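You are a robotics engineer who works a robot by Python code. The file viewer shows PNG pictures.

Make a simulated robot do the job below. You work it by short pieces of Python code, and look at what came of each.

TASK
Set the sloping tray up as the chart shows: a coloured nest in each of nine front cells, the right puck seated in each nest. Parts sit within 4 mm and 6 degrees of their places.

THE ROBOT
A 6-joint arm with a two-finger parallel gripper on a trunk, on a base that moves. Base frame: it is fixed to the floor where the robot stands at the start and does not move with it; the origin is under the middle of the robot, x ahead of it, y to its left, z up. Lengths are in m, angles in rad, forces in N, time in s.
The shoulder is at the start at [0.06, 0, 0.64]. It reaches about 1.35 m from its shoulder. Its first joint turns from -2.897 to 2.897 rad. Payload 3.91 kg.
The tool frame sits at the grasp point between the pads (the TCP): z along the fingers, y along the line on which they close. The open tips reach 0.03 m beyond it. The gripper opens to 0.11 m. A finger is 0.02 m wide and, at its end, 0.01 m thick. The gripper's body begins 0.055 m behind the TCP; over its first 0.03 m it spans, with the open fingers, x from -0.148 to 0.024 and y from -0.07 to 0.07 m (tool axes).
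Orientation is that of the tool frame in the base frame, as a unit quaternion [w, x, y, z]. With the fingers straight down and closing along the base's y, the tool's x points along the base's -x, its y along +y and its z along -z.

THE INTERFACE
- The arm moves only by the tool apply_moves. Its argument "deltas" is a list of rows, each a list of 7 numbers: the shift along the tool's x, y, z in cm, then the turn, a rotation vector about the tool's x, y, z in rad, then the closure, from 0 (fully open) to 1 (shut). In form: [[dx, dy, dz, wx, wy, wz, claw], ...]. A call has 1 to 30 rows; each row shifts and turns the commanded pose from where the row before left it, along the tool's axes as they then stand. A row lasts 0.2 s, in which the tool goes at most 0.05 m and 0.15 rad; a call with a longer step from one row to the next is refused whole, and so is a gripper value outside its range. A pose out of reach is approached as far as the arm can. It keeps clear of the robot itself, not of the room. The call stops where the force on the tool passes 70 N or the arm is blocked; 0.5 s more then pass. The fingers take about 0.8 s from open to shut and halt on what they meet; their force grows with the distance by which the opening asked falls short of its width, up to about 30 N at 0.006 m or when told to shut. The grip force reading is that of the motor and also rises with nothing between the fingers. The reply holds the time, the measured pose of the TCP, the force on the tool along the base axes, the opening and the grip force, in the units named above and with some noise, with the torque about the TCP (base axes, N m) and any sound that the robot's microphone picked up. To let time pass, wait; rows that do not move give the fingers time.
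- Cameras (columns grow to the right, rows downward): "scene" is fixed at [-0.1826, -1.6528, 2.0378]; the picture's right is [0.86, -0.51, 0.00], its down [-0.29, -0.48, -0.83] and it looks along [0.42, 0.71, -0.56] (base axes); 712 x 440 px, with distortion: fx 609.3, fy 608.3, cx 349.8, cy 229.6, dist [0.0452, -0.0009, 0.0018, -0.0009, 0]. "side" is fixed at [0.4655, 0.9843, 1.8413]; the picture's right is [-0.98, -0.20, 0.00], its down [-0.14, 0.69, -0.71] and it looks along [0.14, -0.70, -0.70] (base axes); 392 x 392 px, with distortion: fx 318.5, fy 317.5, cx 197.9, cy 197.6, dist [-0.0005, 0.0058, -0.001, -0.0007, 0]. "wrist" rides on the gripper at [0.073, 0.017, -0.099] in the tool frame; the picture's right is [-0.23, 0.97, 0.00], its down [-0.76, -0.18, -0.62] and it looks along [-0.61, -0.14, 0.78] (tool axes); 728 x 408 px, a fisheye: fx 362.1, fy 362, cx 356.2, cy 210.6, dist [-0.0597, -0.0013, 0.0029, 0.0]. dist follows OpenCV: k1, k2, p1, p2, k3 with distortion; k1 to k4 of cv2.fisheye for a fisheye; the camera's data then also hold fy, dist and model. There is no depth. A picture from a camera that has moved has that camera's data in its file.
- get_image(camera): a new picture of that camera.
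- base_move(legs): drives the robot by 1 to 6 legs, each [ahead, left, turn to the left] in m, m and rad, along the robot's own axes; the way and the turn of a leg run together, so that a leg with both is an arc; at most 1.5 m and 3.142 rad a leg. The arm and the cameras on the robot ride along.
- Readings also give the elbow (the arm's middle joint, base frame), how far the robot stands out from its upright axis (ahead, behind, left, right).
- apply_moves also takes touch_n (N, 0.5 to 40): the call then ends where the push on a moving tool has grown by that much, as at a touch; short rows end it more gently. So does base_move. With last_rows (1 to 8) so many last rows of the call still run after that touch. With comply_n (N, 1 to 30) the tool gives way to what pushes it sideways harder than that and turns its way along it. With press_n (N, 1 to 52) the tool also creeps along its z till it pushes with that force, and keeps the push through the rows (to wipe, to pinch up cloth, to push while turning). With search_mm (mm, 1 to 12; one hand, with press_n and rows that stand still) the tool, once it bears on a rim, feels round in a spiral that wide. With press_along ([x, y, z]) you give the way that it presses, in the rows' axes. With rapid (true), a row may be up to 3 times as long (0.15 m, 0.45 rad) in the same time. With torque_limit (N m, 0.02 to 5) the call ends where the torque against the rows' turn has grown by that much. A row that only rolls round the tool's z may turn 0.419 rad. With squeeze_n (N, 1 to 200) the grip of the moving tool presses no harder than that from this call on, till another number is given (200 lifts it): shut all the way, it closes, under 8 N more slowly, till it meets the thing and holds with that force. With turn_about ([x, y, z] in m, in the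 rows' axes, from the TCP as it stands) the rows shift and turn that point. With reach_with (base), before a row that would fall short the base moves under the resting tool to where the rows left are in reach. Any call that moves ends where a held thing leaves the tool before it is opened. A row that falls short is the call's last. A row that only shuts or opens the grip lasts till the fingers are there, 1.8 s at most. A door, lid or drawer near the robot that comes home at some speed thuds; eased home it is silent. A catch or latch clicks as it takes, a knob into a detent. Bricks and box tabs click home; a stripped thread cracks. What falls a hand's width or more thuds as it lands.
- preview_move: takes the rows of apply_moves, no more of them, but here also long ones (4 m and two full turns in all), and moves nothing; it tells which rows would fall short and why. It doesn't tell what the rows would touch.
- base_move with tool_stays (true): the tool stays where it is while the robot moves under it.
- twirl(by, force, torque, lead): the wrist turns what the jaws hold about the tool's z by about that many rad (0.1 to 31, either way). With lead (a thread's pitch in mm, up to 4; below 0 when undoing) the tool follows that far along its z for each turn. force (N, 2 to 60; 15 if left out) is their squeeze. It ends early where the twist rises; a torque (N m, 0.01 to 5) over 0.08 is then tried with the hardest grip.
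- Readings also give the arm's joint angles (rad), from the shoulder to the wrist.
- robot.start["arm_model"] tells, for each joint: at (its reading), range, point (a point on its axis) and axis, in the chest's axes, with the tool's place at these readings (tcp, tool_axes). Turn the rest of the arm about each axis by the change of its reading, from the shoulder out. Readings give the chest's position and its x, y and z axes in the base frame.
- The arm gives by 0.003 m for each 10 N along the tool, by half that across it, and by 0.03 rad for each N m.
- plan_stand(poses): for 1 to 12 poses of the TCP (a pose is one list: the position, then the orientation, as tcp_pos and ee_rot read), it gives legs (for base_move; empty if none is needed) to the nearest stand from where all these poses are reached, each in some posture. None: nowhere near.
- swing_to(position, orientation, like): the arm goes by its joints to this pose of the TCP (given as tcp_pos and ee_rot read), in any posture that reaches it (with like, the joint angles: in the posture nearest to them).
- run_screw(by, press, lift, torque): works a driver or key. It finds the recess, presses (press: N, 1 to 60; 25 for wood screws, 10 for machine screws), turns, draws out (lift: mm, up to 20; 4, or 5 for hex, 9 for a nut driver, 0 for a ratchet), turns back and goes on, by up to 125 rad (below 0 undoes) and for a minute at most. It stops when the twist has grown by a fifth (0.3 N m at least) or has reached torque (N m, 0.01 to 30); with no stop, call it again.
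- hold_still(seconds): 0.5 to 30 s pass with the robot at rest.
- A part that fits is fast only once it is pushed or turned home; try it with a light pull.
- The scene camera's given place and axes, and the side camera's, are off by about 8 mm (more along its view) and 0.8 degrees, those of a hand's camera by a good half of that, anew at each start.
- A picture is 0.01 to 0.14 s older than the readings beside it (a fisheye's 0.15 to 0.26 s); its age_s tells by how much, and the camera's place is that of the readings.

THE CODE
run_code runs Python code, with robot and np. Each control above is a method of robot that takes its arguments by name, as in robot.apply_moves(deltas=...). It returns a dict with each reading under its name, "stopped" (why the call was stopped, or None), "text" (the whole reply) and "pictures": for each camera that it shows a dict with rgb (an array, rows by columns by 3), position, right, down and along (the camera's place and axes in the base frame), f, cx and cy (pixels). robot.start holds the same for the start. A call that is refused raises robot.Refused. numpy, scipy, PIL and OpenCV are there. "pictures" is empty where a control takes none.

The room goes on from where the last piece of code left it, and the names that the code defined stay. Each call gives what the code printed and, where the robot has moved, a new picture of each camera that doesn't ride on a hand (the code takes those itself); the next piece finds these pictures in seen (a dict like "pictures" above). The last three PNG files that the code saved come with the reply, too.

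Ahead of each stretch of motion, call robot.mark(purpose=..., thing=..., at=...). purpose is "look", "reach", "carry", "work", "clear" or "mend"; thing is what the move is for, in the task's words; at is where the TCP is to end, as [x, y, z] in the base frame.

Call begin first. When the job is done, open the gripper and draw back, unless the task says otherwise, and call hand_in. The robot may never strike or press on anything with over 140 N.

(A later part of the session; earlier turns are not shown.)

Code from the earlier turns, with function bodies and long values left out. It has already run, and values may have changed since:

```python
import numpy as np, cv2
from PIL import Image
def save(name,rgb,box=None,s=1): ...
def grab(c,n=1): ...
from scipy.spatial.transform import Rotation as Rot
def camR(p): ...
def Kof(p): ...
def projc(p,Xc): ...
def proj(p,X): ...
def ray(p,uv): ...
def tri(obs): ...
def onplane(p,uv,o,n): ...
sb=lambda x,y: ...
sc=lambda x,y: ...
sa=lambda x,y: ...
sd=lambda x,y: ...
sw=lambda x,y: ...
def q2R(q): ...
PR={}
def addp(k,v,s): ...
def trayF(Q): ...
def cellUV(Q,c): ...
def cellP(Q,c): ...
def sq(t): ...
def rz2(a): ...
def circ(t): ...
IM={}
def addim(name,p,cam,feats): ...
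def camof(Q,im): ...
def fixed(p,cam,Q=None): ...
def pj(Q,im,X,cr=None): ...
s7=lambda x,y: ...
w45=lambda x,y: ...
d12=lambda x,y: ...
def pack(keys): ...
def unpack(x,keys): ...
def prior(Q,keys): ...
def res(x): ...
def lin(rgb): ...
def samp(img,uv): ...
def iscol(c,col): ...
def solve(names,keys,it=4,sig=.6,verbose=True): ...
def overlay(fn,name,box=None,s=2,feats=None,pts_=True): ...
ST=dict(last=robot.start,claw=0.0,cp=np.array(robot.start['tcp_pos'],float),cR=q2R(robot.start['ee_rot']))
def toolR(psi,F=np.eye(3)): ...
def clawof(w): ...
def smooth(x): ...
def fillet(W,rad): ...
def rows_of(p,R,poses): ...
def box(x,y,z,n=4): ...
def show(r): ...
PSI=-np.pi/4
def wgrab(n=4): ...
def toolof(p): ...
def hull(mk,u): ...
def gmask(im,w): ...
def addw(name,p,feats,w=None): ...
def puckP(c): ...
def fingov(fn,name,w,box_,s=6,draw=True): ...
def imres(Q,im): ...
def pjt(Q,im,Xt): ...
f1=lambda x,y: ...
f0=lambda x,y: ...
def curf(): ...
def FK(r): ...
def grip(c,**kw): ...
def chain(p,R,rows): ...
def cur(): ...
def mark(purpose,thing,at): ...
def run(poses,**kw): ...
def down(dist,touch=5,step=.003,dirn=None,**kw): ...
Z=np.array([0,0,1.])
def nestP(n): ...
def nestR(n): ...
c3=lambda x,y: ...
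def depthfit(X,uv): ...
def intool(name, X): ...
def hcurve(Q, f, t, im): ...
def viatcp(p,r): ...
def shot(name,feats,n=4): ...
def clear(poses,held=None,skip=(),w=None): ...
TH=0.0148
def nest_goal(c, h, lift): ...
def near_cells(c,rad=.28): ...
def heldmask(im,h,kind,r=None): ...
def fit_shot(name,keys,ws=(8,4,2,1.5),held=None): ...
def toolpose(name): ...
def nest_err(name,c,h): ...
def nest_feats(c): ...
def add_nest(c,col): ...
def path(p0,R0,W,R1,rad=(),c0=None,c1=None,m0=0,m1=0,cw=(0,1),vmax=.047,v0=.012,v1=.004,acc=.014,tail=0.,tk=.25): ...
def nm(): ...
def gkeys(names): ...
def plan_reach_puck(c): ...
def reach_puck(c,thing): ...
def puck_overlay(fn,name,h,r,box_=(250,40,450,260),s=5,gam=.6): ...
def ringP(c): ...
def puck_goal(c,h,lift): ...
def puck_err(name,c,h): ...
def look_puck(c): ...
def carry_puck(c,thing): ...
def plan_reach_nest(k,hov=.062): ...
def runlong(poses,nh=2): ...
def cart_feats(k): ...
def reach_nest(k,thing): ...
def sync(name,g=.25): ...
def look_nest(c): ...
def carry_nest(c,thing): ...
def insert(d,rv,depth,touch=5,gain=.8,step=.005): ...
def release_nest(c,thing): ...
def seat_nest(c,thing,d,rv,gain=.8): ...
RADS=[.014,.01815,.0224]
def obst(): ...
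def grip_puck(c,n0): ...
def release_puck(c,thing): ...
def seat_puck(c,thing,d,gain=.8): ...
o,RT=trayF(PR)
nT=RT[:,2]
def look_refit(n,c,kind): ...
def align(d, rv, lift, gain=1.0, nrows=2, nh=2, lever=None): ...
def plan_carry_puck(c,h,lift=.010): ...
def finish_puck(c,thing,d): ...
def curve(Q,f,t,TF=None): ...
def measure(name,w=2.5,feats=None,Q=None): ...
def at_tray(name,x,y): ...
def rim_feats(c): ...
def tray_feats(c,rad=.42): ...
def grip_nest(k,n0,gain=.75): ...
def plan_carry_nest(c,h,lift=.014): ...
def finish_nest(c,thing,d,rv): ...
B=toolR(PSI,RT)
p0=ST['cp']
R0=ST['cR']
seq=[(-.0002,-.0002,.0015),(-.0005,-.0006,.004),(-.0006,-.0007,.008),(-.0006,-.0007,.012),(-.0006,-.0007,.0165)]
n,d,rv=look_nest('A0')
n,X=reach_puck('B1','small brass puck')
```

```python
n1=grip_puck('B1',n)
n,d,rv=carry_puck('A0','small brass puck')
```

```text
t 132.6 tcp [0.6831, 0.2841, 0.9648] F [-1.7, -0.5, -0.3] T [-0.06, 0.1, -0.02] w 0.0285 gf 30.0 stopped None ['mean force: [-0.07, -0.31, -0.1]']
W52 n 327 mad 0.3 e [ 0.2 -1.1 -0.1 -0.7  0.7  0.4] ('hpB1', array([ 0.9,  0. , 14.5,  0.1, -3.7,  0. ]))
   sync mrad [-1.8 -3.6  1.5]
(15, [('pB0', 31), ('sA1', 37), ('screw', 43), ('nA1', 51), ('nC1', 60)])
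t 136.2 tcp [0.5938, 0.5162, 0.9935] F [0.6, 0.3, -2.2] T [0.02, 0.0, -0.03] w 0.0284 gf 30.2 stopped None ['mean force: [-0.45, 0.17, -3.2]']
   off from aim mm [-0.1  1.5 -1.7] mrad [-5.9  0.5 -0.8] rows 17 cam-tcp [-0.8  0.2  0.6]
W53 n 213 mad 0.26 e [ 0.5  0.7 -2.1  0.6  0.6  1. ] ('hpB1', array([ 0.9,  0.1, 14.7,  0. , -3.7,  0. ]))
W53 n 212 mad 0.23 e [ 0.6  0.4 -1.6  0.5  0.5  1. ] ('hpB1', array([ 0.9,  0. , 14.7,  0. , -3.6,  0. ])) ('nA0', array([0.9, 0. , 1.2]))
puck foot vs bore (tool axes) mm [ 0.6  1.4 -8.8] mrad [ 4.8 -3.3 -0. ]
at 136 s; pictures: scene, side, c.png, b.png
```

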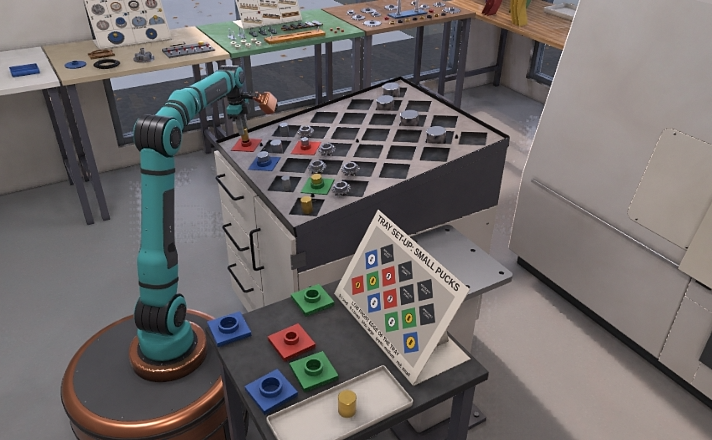

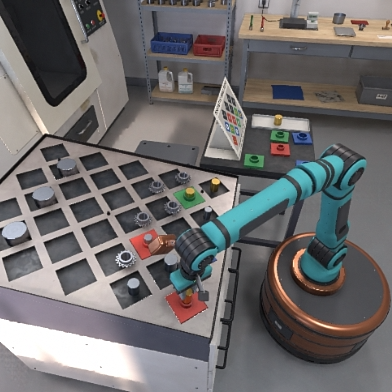

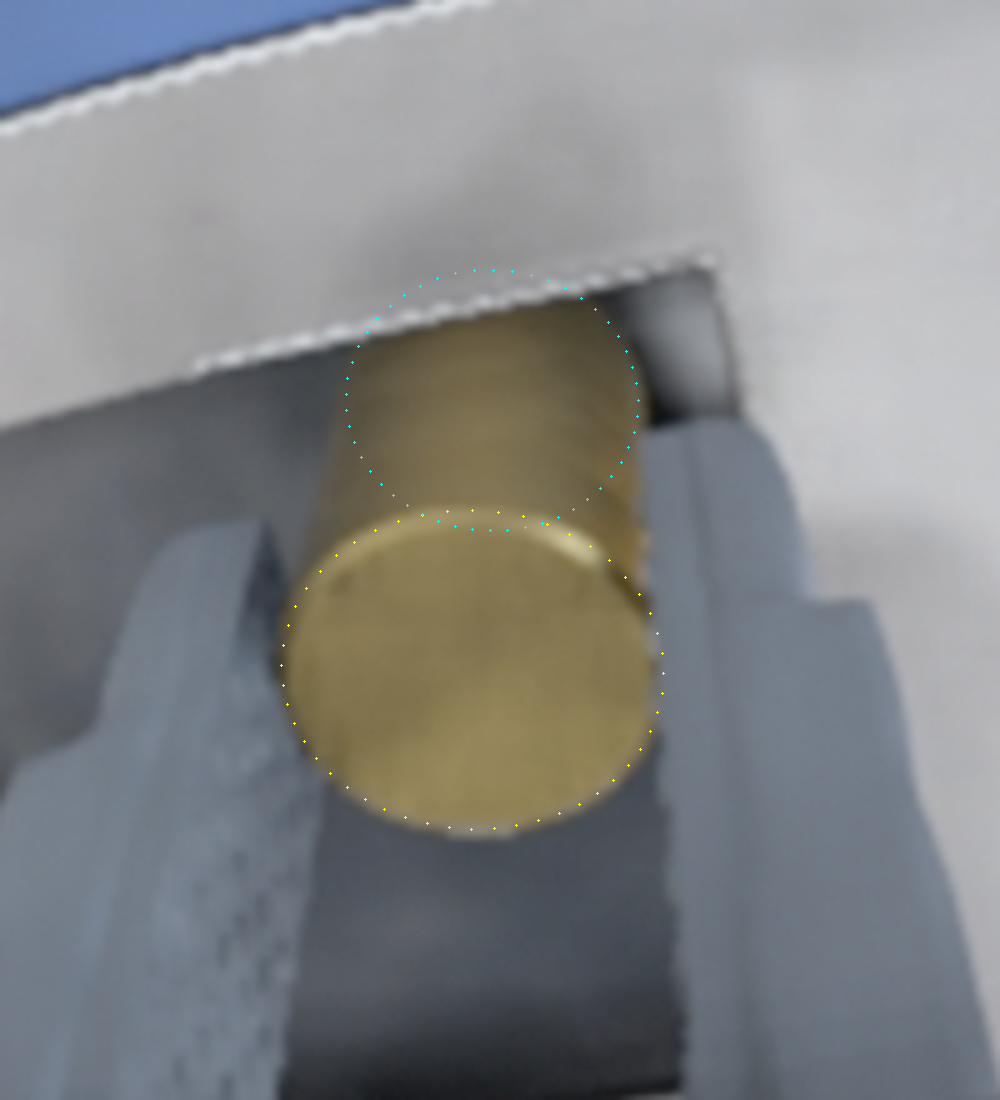

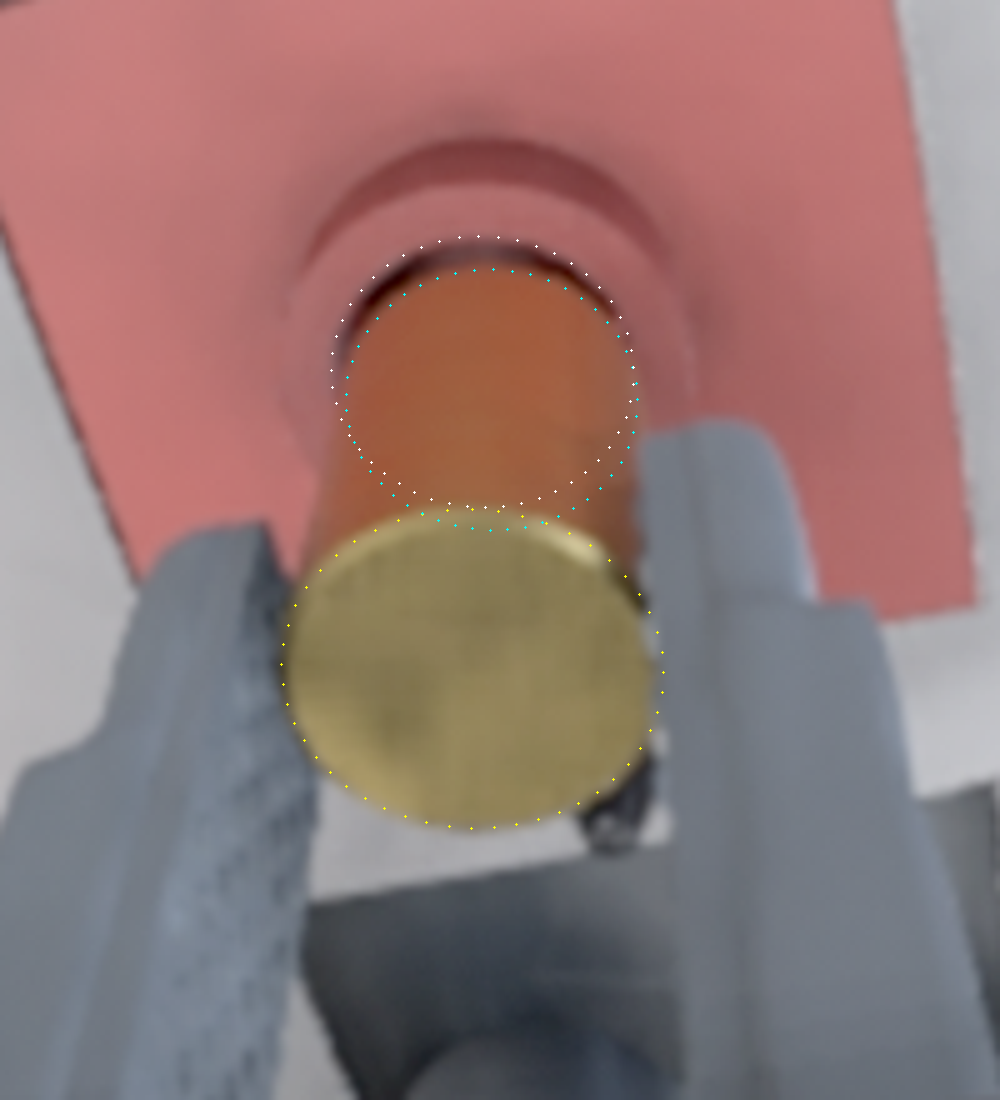

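```python
addp('hpB1',PR['hpB1']+[0,0,0,-.002,.008,0],[.0005,.00015,.0004,.001,.001,.001])
d,rv=puck_err(n,'A0','hpB1')
def finish_puck(c,thing,d):
    if -d[2]>.006 or np.hypot(*d[:2])>.0012:
        align(d,np.zeros(3),.003,gain=.6); n,d,rv=look_puck(c)
    if np.hypot(*d[:2])>.002: print('STILL OFF'); return n,d,rv
    return seat_puck(c,thing,d,.9)
n,d,rv=finish_puck('A0','small brass puck',d)
```

```text
puck foot vs bore (tool axes) mm [ 1.   1.5 -8.8] mrad [2.8 4.7 0. ]
t 137.0 tcp [0.5938, 0.5148, 0.9884] F [-0.1, 0.3, -2.8] T [0.0, 0.0, -0.01] w 0.0284 gf 29.6 stopped None ['mean force: [0.22, 0.38, -3.13]']
   off from aim mm [-0.6  1.2 -1. ] mrad [-5.8  0.3 -0.9] rows 4 cam-tcp [-0.7  0.8  0.3]
W54 n 199 mad 0.22 e [ 0.9  0.3 -1.4  0.2  0.3  0.8] ('hpB1', array([ 1.2,  0.1, 14.2, -1.9,  4.1,  0. ]))
W54 n 199 mad 0.22 e [ 0.7  0.3 -1.6  0.2  0.4  0.7] ('hpB1', array([ 1.2,  0.1, 14.2, -1.9,  4.1,  0. ])) ('nA0', array([0.9, 0.1, 1.5]))
puck foot vs bore (tool axes) mm [ 0.9  0.2 -4.2] mrad [2.6 4.3 0.1]
t 138.5 tcp [0.595, 0.5138, 0.9859] F [-1.3, 1.0, -3.5] T [0.06, 0.11, -0.04] w 0.0284 gf 30.0 stopped stopped in row 5: the force on the tool changed by as much as was asked; the commanded pose now lies on the row's line, as far along as the tool got []
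   off from aim mm [-0.1  0.9 -0.9] mrad [-4.3  1.8 -1.1] rows 9 cam-tcp [-0.2  0.1  0.7]
W55 n 199 mad 0.26 e [-0.6  1.7 -2.2  0.6  1.3 -0.2] ('hpB1', array([ 1.2,  0.1, 14.2, -1.9,  4.1,  0. ]))
W55 n 197 mad 0.17 e [ 0.2  1.1 -0.2  0.1  0.7 -0.2] ('hpB1', array([ 1.2,  0.1, 14.2, -1.9,  4.1,  0. ])) ('nA0', array([ 0.5, -0.4,  0.1]))
puck foot vs bore (tool axes) mm [ 0.4  0.4 -0.4] mrad [3.2 7.9 0.3]
NOT HOME
at 138 s; pictures: scene, side, b.png
```

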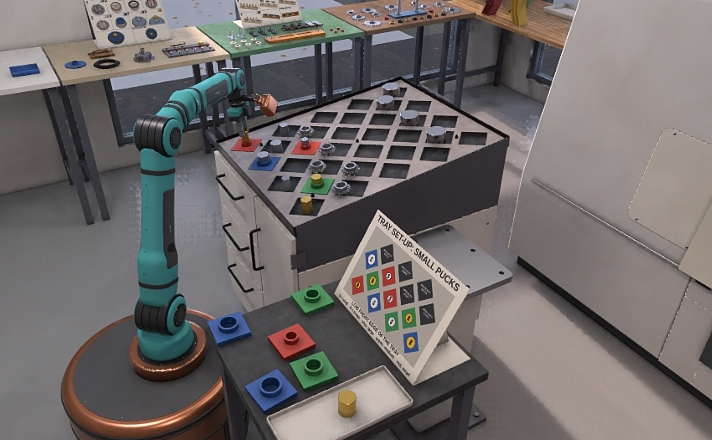

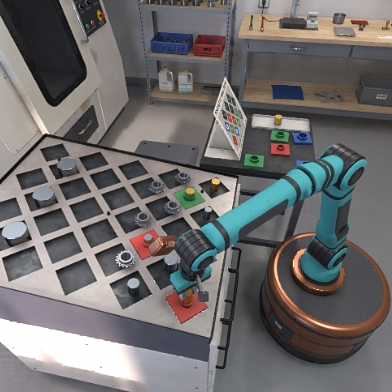

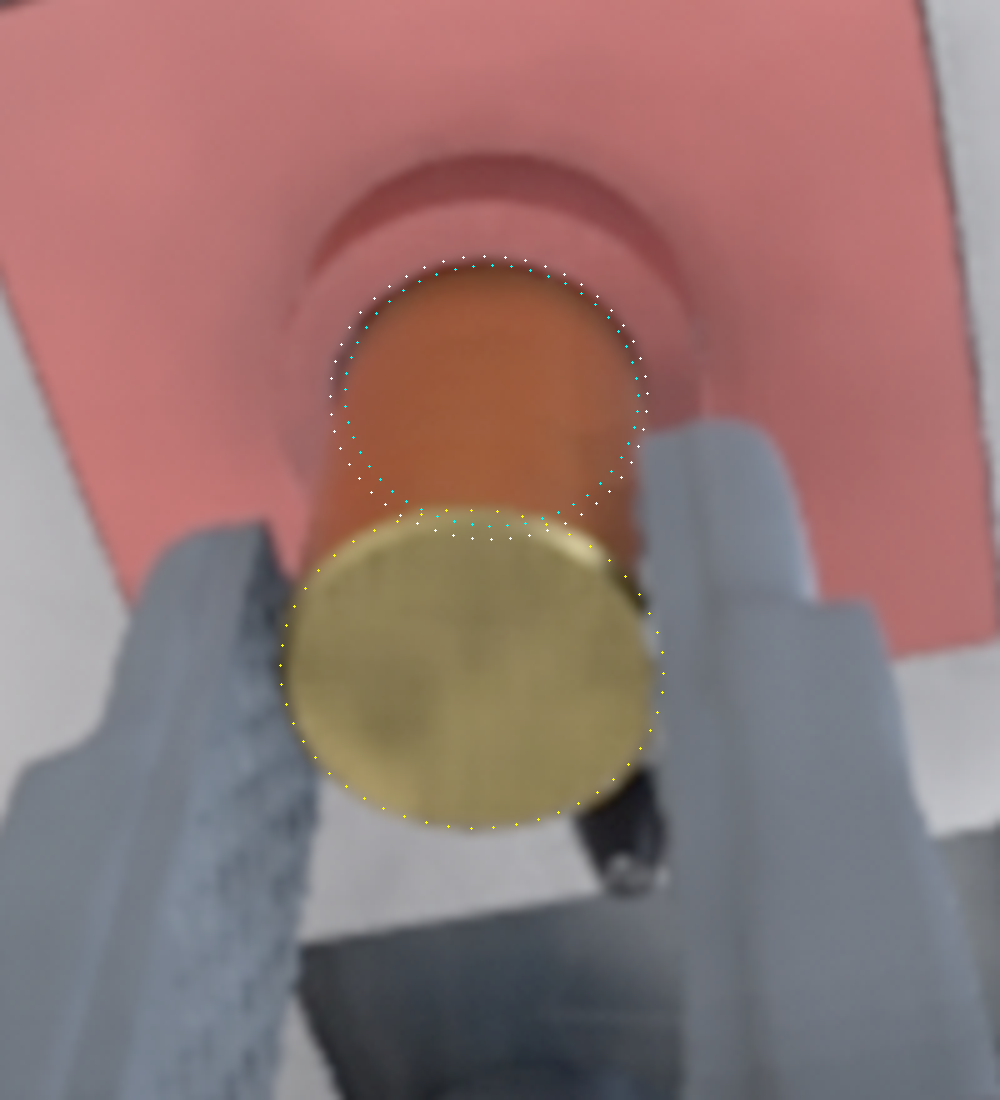

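```python
im=IM[n]; p=wgrab(10); rgb=p['rgb'].astype(float); bx=(305,75,390,150); s=12
def zoom(a): return np.array(Image.fromarray(np.clip(a,0,255).astype(np.uint8)).crop(bx).resize(((bx[2]-bx[0])*s,(bx[3]-bx[1])*s),Image.BICUBIC))
Image.fromarray(zoom(rgb*2)).save('a.png')
v=PR['hpB1']; Rh=Rot.from_rotvec(v[3:]).as_matrix(); img=rgb.astype(np.float32)
rr=np.arange(.011,.019,.0005); print('r mm',rr*1000)
o,RT=trayF(PR); B=toolR(PSI,RT)
for a in(-90,-60,-30,0,30,60,90):
    X=ringP('A0')+rr[:,None]*(B[:,0]*np.cos(np.radians(a))+B[:,1]*np.sin(np.radians(a))); c=samp(img,pj(PR,im,X)); print(a,'R',np.round(c[:,0]).astype(int),'G-B',np.round(c[:,1]-c[:,2]).astype(int))
print(ST['last']['text'])
```

```text
r mm [11.  11.5 12.  12.5 13.  13.5 14.  14.5 15.  15.5 16.  16.5 17.  17.5 18.  18.5]
-90 R [112 112 112 112 112 113 114 114 114 115 115 116 115 115 116 116] G-B [19 18 18 17 17 16 15 14 12  9  6  3  1  0  1  1]
-60 R [111 112 111 108 103  91  74  66  76  99 114 119 120 122 125 127] G-B [17 16 16 14 12  9  5  2  0  0  0  1  1  1  0  1]
-30 R [108 104  98  90  82  71  62  66  91 112 124 127 129 129 131 133] G-B [18 17 16 15 14 12  8  5  2  1  0  1  1  1  1  1]
0 R [103  97  90  82  75  67  59  65  93 117 128 132 134 134 135 137] G-B [19 18 18 17 16 13  9  6  3  2  1  1  1  1  1  1]
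30 R [106 101  94  86  79  71  65  71  92 115 128 132 134 136 137 138] G-B [20 19 18 16 15 13 10  6  3  1  1  1  1  1  1  2]
60 R [111 107 101  93  85  78  71  70  83 100 111 115 118 121 123 124] G-B [20 19 17 16 15 13 11  8  5  3  2  2  1  1  1  2]
90 R [107 106 104 101  97  92  85  79  77  83  90  94  96  95  96  97] G-B [18 17 16 15 13 11 10  7  4  2  1  1  1  0  1  0]
time: 138.5
tcp_pos: [0.595, 0.5138, 0.9859]
ee_rot: [0.054, 0.382, 0.922, 0.022]
ft_force: [-1.3, 1.0, -3.5]
torque: [0.06, 0.11, -0.04]
gripper_width: 0.0284
gripper_force: 30.0
joint angles: [-0.789, 0.213, 0.0, 1.471, -0.087, 1.372, 1.588]
elbow: [0.1781, 0.1199, 1.2097]
joints allow a turn about the tool's z of: [1.396, -4.538]
robot x, y, heading: [0.0004, -0.0011, 0.001]
stands out: [0.734, 0.305, 0.604, 0.305]
chest position: [0.0615, 0.0009, 0.6393]
chest axes: [[1.0, 0.0, -0.0032], [0.0, 1.0, -0.0024], [0.0032, 0.0024, 1.0]]
stopped in row 5: the force on the tool changed by as much as was asked; the commanded pose now lies on the row's line, as far along as the tool got
at 138 s; pictures: a.png
```

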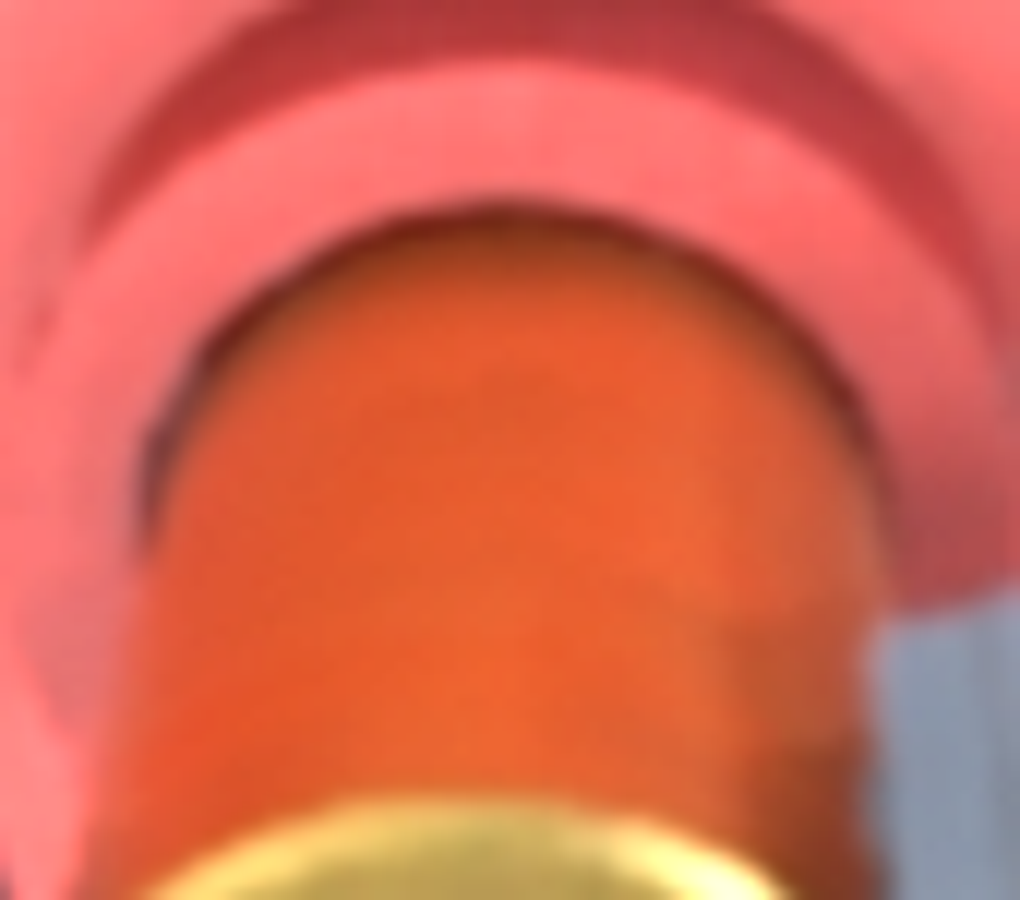

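```python
p0=ST['cp']; R0=ST['cR']
zs=[.001,.0025,.005,.009,.014,.019,.024,.030]
r=run([(p0+B@np.array([0,-.0003,z]),R0,1.0) for z in zs],touch_n=7)
n,d,rv=look_puck('A0')
if d[2]>.0248: n=release_puck('A0','small brass puck')
```

```text
t 141.0 tcp [0.598, 0.5146, 0.961] F [-3.2, 0.0, -0.8] T [0.0, 0.08, 0.04] w 0.0284 gf 30.1 stopped stopped in row 8: the force on the tool changed by as much as was asked; the commanded pose now lies on the row's line, as far along as the tool got []
   off from aim mm [ 0.   1.9 -0.9] mrad [-4.3  1.7 -0.8] rows 8 cam-tcp [ 0.4 -1.8  0.2]
W56 n 194 mad 0.2 e [-0.5  1.2 -1.4  1.   0.6 -0.6] ('hpB1', array([ 1.1,  0.1, 14.3, -1.9,  4.2,  0. ]))
W56 n 192 mad 0.17 e [-0.2  0.9 -0.5  0.8  0.3 -0.6] ('hpB1', array([ 1.1,  0. , 14.4, -1.9,  4.2,  0. ])) ('nA0', array([ 0.3, -0.6,  0.2]))
puck foot vs bore (tool axes) mm [ 0.5  0.3 25.1] mrad [4.2 7.1 0.3]
t 141.8 tcp [0.5973, 0.5136, 0.9604] F [-0.4, 0.0, -0.1] T [0.01, 0.03, 0.01] w 0.0464 gf 0.0 stopped None ['mean force: [-0.81, 0.18, -0.27]']
W57 n 215 mad 0.2 e [ 0.9  0.2 -0.3  1.  -0.6 -0.5] ('sA0', array([-0.1,  0.3, 42. , 14.1])) ('nA0', array([ 0.3, -0.5,  0.5]))
   sync mrad [ 1.8 -0.  -1.6]
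at 142 s; pictures: scene, side, b.png, a.png
```

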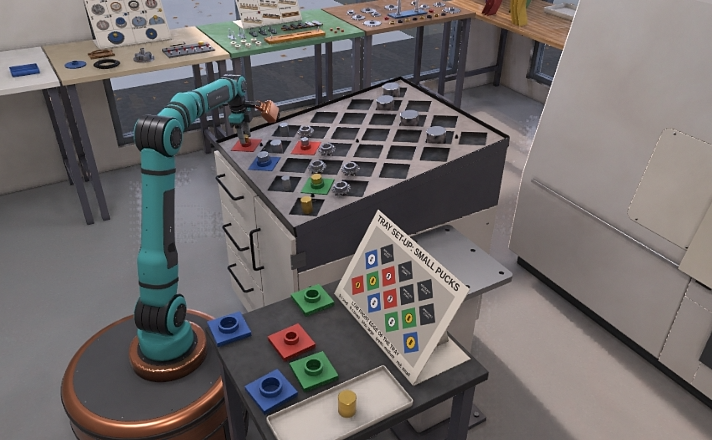

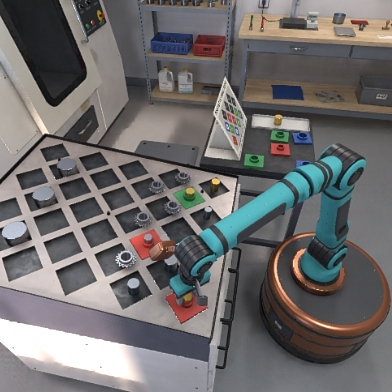

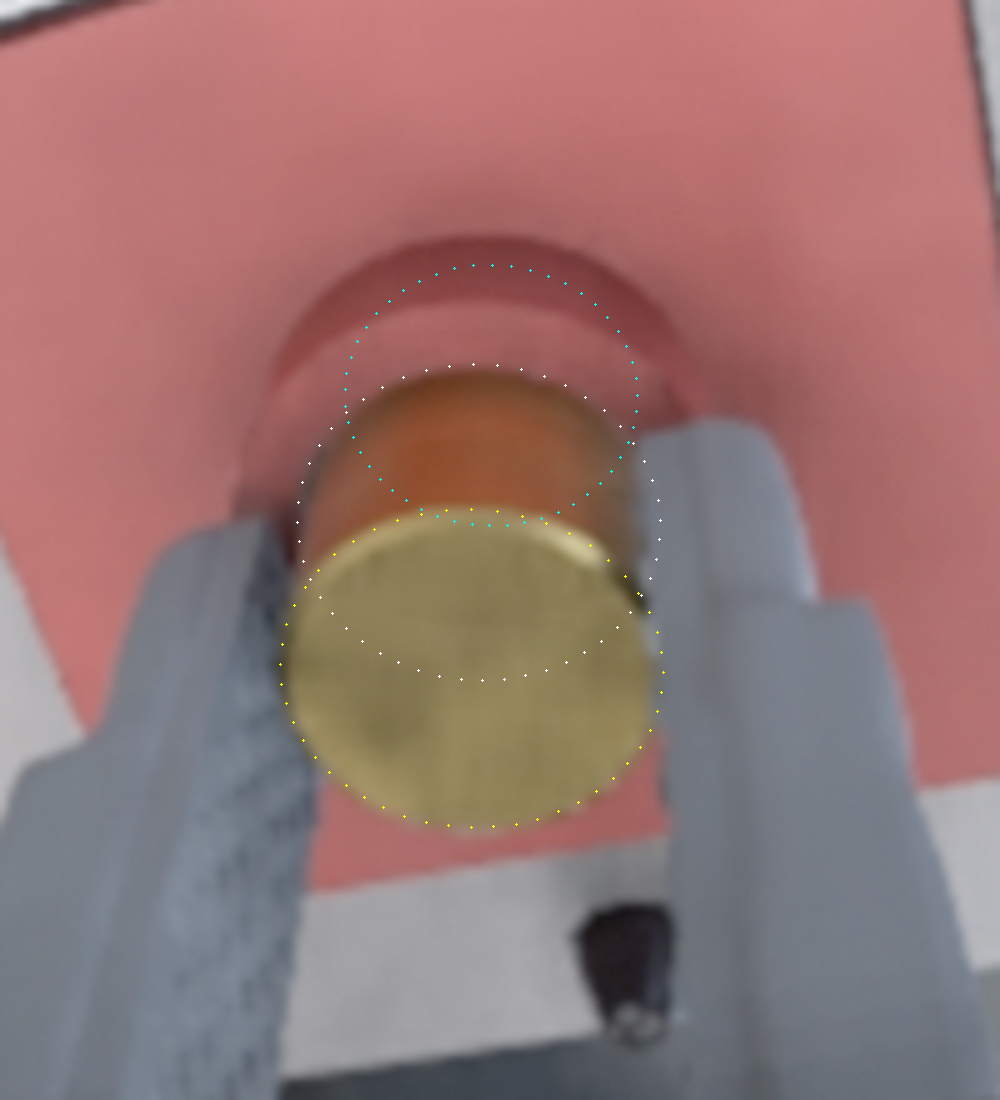

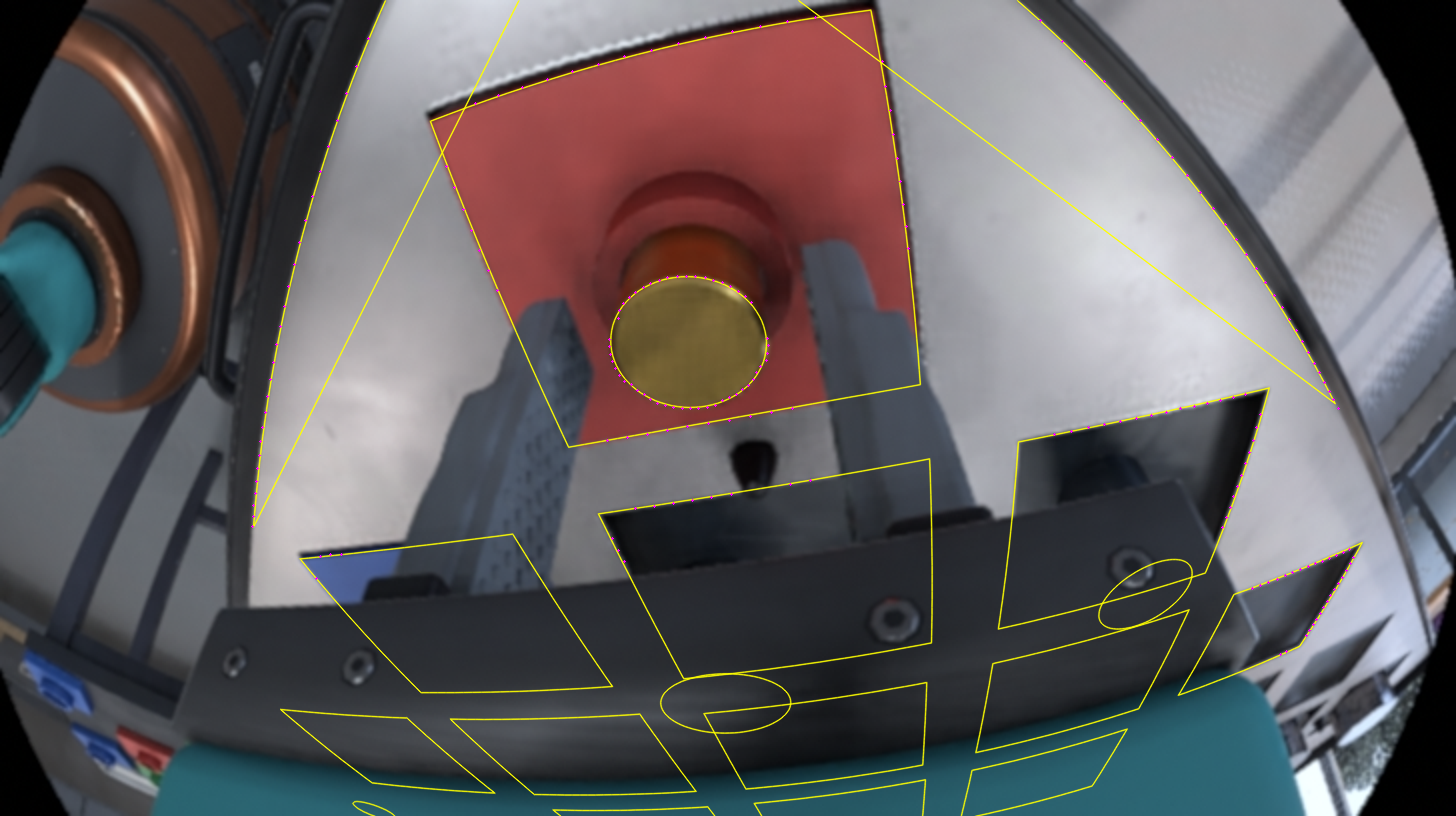

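```python
RADS[0]=.01418
n=reach_nest('r3','red nest')
n=grip_nest('r3',n)
```

```text
(30, [('nA0', 11), ('r3', 18), ('r3pl', 32), ('screw', 51), ('pA2', 60)])
split 32
t 148.5 tcp [0.3124, -0.5033, 0.9] F [-0.8, -0.8, -0.6] T [-0.03, 0.02, 0.0] w 0.0633 gf 0.1 stopped None []
   off from aim mm [1.1 0.1 1.5] mrad [-2.2 -5.9 -1.3] rows 27 cam-tcp [0.7 0.3 1.1]
t 149.6 tcp [0.3121, -0.5048, 0.8787] F [-0.5, 0.0, 0.0] T [0.01, -0.02, -0.02] w 0.0633 gf 0.1 stopped None ['mean force: [0.18, 0.1, -0.02]']
   off from aim mm [1.6 0.4 1.1] mrad [-1.1 -5.2  0.3] rows 5 cam-tcp [ 0.2 -1.6  0.6]
W58 n 130 mad 0.22 e [-0.2  0.7 -2.2  0.4 -0.3  1.1]
W58 n 129 mad 0.15 e [-2.  -0.2 -1.8  0.5  0.2  1. ] ('r3', array([ 310.7, -504.9,   50.7]))
nest in tool mm [ 0.  -1.2 63.9] tool-aim [1.1 0.5 1.9] mrad [-3.2 -5.   1.8]
t 151.5 tcp [0.3102, -0.5043, 0.8495] F [0.5, 0.6, 0.4] T [-0.08, -0.05, 0.03] w 0.0413 gf 30.2 stopped None ['mean force: [-0.07, 0.48, 0.52]']
   off from aim mm [-0.5  0.6 -0.1] mrad [-1.  -3.7  3.6] rows 5 cam-tcp [ 0.   0.8 -0.1]
W59 n 96 mad 0.16 e [ 0.1  0.  -0.1  0.   0.1  0. ] ('hr3', array([-0.7, -0.2, 33.7,  1.5,  1.5,  0. ]))
   sync mrad [-0.4 -3.2  3.2]
at 152 s; pictures: scene, side, a.png, c.png
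```

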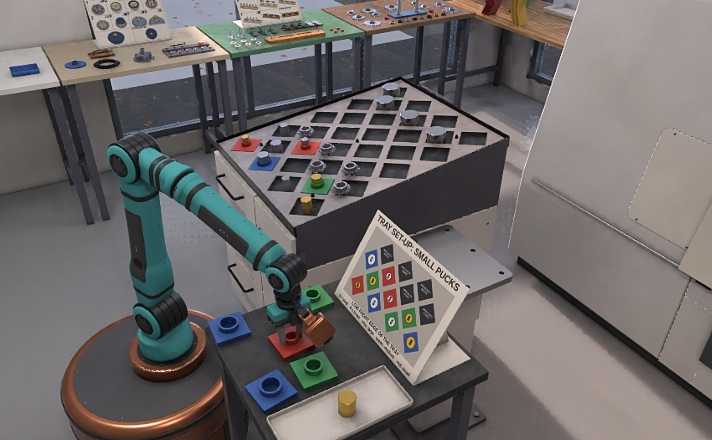

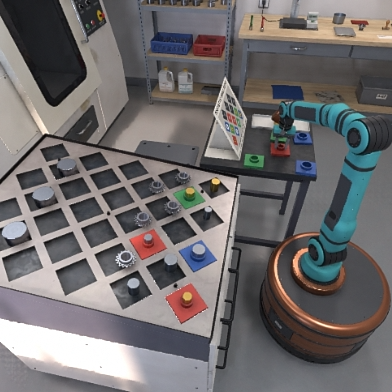

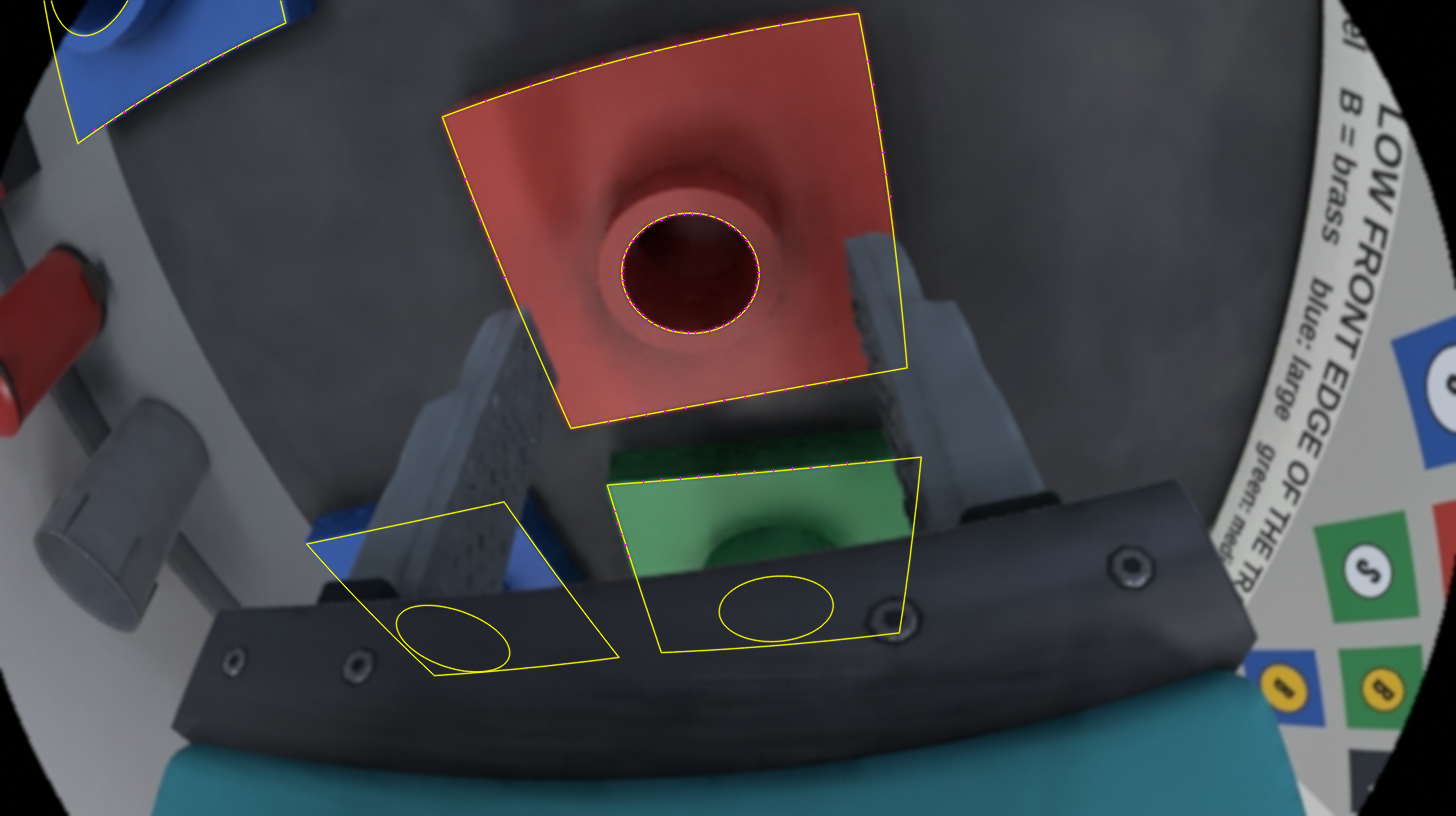

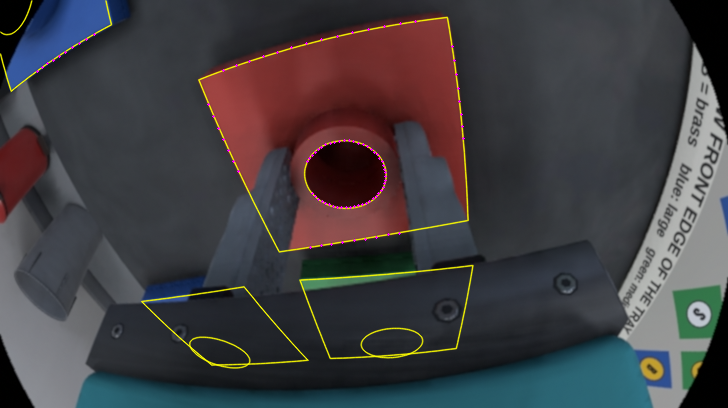

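```python
TILT=.045
def nest_goal(c,h,lift,tilt=0.,xy=(0,0)):
    o,R=trayF(PR); v=PR[h]; B=toolR(PSI,R); Rn=B@Rot.from_rotvec([tilt,-tilt,0]).as_matrix(); Rt=Rn@Rot.from_rotvec(v[3:]).as_matrix().T
    return cellP(PR,c)+B@np.array([xy[0],xy[1],-lift])-Rn[:,2]*TH-Rt@v[:3],Rt
def plan_carry_nest(c,h,lift=.014):
    p0,R0=ST['cp'],ST['cR']; tgt,R1=nest_goal(c,h,lift,TILT,(-.002,-.002)); top=tgt+nT*(.09-lift)
    mid=np.array([min(max(p0[0]+.2,.42),.45),-.22,1.03])
    return path(p0,R0,[p0+Z*.11,mid,top,tgt],R1,rad=[(.06,.12),(.2,.2),(.07,.045)],m0=.14,m1=.08,v1=.004,acc=.013,tail=.016,tk=.4,vmax=.0485)
n,d,rv=carry_nest('B1','red nest')
```

```text
(25, [('teethC2', 11), ('g1pl', 18), ('sprC2', 25), ('teethD1', 32), ('sprD1', 46)])
t 157.7 tcp [0.6858, 0.2432, 0.9768] F [0.0, -0.7, -2.3] T [0.01, 0.03, 0.02] w 0.0413 gf 29.9 stopped None ['mean force: [-0.23, -0.05, -2.24]']
   off from aim mm [ 0.3  0.3 -0.2] mrad [-4.9  5.4 -3.5] rows 27 cam-tcp [ 0.9 -1.5  1.5]
W60 n 379 mad 0.3 e [ 0.6 -0.4 -0.2  1.1  1.7  0.5] ('hr3', array([-1. , -0.2, 34.1,  1.3, -2.2, -0. ]))
nest underside vs cell (tool axes) mm [ -1.5  -0.7 -13. ] mrad [ 51.  -47.8   1.4]
at 158 s; pictures: scene, side, a.png
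```

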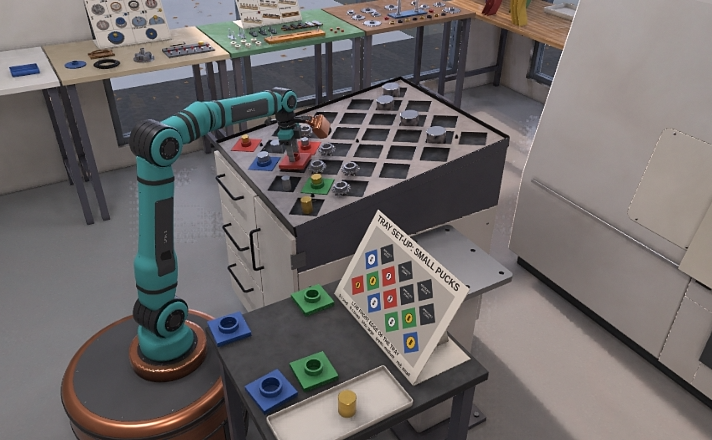

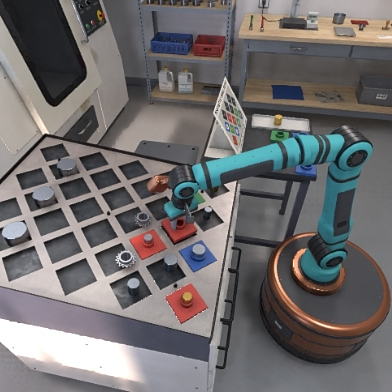

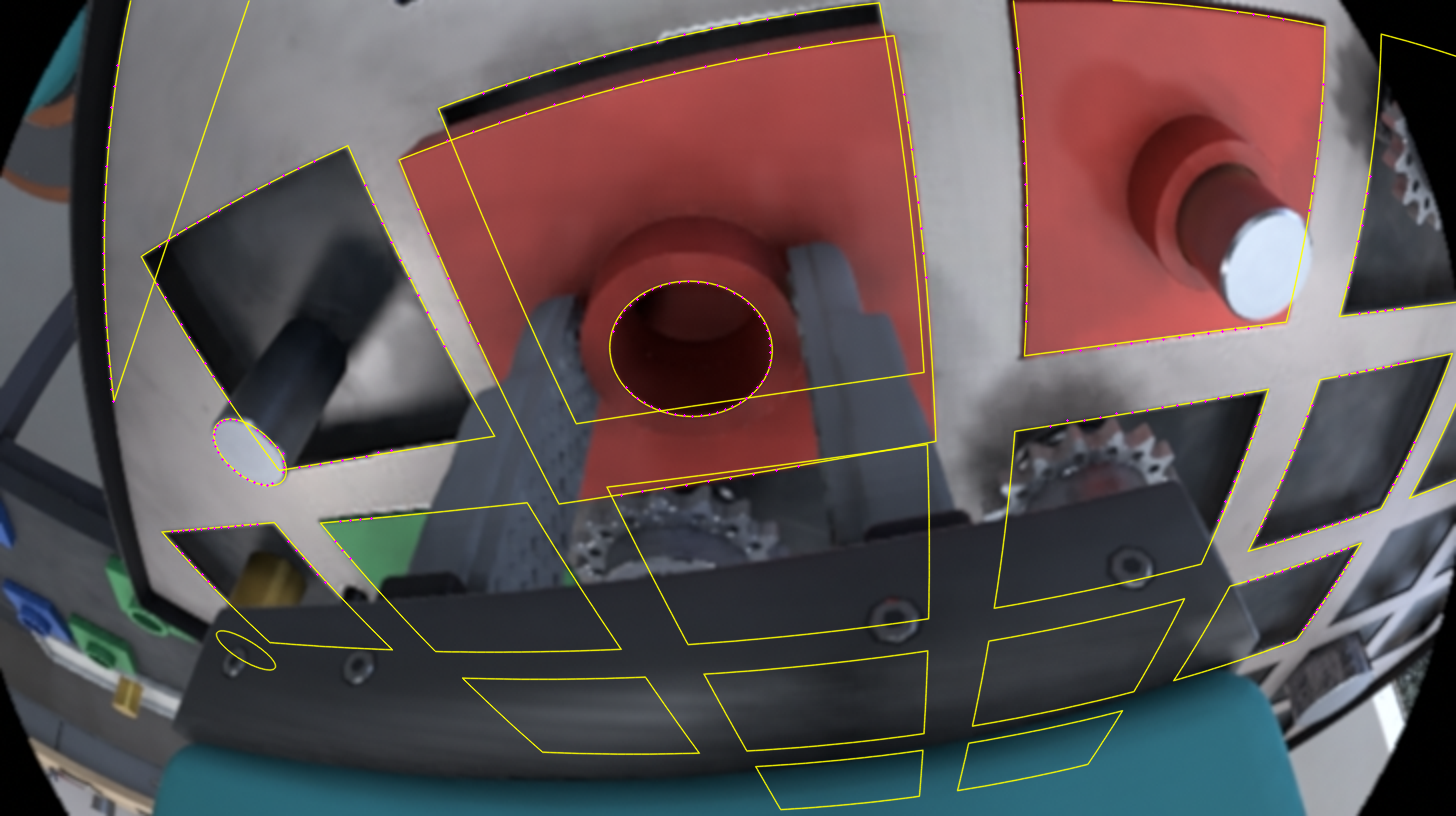

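```python
def corner_in(c,thing,d,rv,drift=(-.0009,-.0008)):
    o,RT=trayF(PR); B=toolR(PSI,RT); h=ST['held'][0]; v=PR[h]; Rh=Rot.from_rotvec(v[3:]).as_matrix(); L=ST['cR']@(v[:3]+Rh[:,2]*TH)
    dr=np.r_[drift,0]; mm=lambda *a:np.array(a)/1000; P1=mm(-1.5,-1.5,-1.5)-dr*.5; k=max(1,int(np.ceil((P1[2]-d[2])/.0048)))
    seq=[(d+(P1-d)*(i+1)/k,0) for i in range(k)]+[(mm(.2,.2,-.8)-dr*.8,0),(mm(1.6,1.6,0)-dr,0),(mm(1.6,1.6,2.5)-dr,0),(mm(1.2,1.2,5)-dr,.35),(mm(.8,.8,7.5)-dr,.75),(mm(.5,.5,10)-dr,1),(mm(.3,.3,13.5)-dr,1),(mm(.3,.3,17)-dr,1)]
    poses=[]
    for x,f in seq:
        w=-np.array(rv)*[f,f,float(abs(rv[2])>.004)]; dR=B@Rot.from_rotvec(w).as_matrix()@B.T
        poses.append((ST['cp']+B@(x-d)+L-dR@L,dR@ST['cR'],ST['claw']))
    run(poses,touch_n=8); n,d,rv=look_nest(c)
    if d[2]>.0118 and np.abs(rv[:2]).max()<.02: return release_nest(c,thing),d,rv
    print('NOT HOME'); return n,d,rv
n,d,rv=corner_in('B1','red nest',d,rv)
```

```text
t 160.8 tcp [0.6886, 0.2424, 0.9519] F [0.6, -0.4, 0.0] T [0.13, -0.03, -0.02] w 0.0413 gf 30.0 stopped stopped in row 11: the force on the tool changed by as much as was asked; the commanded pose now lies on the row's line, as far along as the tool got []
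   off from aim mm [ 0.8 -0.3 -0.1] mrad [-3.9  1.3  0.9] rows 11 cam-tcp [ 0.1 -0.1  1.2]
W61 n 340 mad 0.25 e [ 1.7  0.9  0.8 -0.5 -0.1 -0.3] ('hr3', array([-0.8, -0.1, 33.9,  1.9,  0.7,  1.6]))
nest underside vs cell (tool axes) mm [ 0.3 -0.4 12.6] mrad [-2.3  2.7 -1.1]
t 161.3 tcp [0.6883, 0.2429, 0.9515] F [0.0, -0.1, -0.1] T [-0.04, -0.02, 0.04] w 0.0583 gf 0.1 stopped None ['mean force: [-0.55, -0.03, -0.37]']
W62 n 340 mad 0.27 e [ 0.8  0.6  1.4 -0.2  0.4  0.5] ('nB1', array([-0.3, -0.2, -1. ])) ('tz', array([2.1]))
   sync mrad [-2.7  3.5  2.1]
at 161 s; pictures: scene, side, a.png
```

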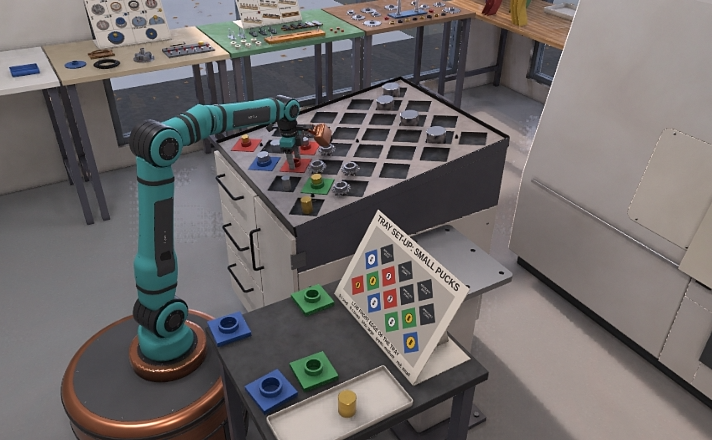

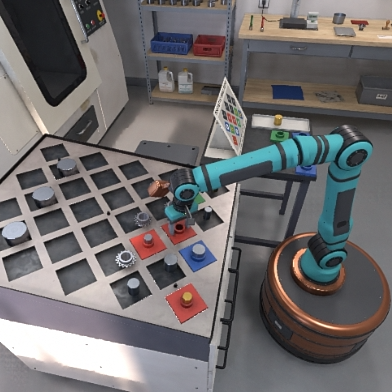

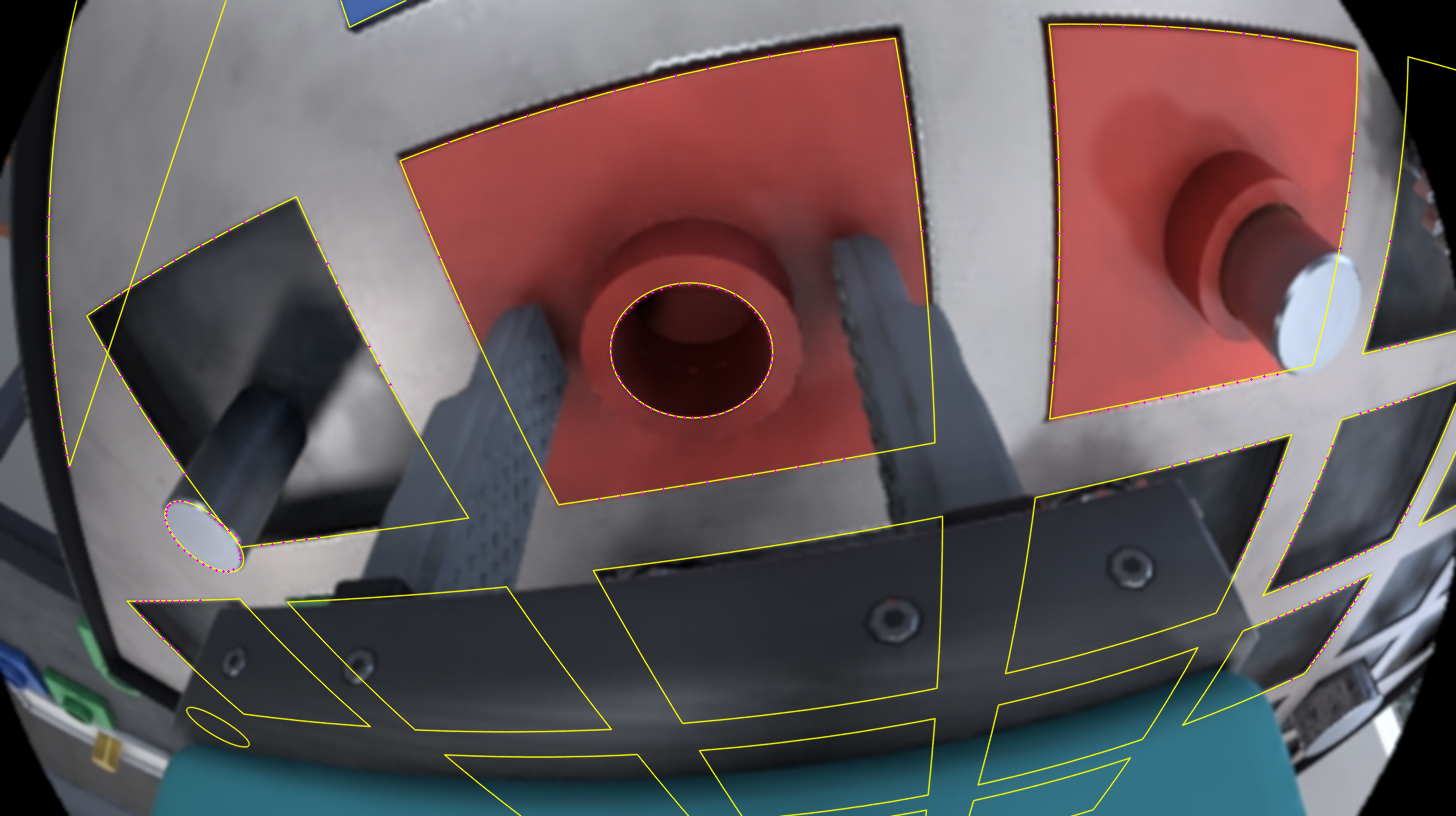

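```python
def fetch_puck(src,dst,thing):
    n,X=reach_puck(src,thing)
    if abs(X[1])>.003 or abs(X[0])>.004 or not .009<X[2]<.018: print('CHECK GRASP'); return n,None,None
    grip_puck(src,n); return carry_puck(dst,thing)
n,d,rv=fetch_puck('A2','B1','small steel puck')
```

```text
(12, [('nB1', 8), ('pA2', 10), ('teethC2', 52), ('sprC2', 61), ('sB2', 63)])
t 164.1 tcp [0.5993, 0.1313, 0.9553] F [0.6, -0.6, 0.2] T [-0.04, -0.05, 0.0] w 0.0506 gf 0.1 stopped None []
   off from aim mm [ 0.4 -2.7  3.3] mrad [-5.1  3.1  0.8] rows 13 cam-tcp [ 0.  -0.   1.2]
W63 n 299 mad 0.36 e [ 0.3  2.3  0.7 -0.3  0.7  1.2]
W63 n 297 mad 0.31 e [ 0.5  1.7  0.3 -0.5  0.7  1.1] ('pA2', array([  1.1, -16.4,  34.5,  14.2]))
puck top in tool mm [ 2.4  1.2 17.3] axis [-0.0021  0.0056  1.    ]
t 165.4 tcp [0.5976, 0.1313, 0.9554] F [0.9, 0.3, 0.5] T [-0.05, -0.01, 0.0] w 0.0284 gf 29.6 stopped None ['mean force: [0.36, -0.09, 0.37]']
W64 n 268 mad 0.25 e [ 1.9  1.4  0.6  0.6  0.2 -0.7] ('hpA2', array([ 1.8, -0.1, 16.9, -0. , -2.1,  0. ]))
   sync mrad [1.  2.6 1.9]
(12, [('teethC2', 50), ('sprC2', 64), ('sB2', 68), ('nB2', 76), ('sprC3', 85)])
t 168.7 tcp [0.6817, 0.2423, 1.0074] F [0.2, 0.2, -2.5] T [0.01, 0.08, 0.02] w 0.0284 gf 30.1 stopped None ['mean force: [-0.19, -0.06, -2.65]']
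   off from aim mm [-1.4  1.6 -1.2] mrad [-0.8  1.3 -0. ] rows 14 cam-tcp [-0.6  1.   1. ]
W65 n 368 mad 0.26 e [ 1.5  1.9  0.2  0.3  0.4 -0.2] ('hpA2', array([ 1.9, -0.1, 16.5,  0. , -2.3,  0. ]))
W65 n 366 mad 0.23 e [ 1.8  2.1  0.4  0.3  0.3 -0.2] ('hpA2', array([ 1.9, -0.1, 16.5,  0. , -2.3,  0. ])) ('nB1', array([-0.3, -0.4,  1. ]))
puck foot vs bore (tool axes) mm [ 2.6  1.  -8.5] mrad [ 1.2  1.3 -1.5]
at 169 s; pictures: scene, side, a.png, c.png, b.png
```

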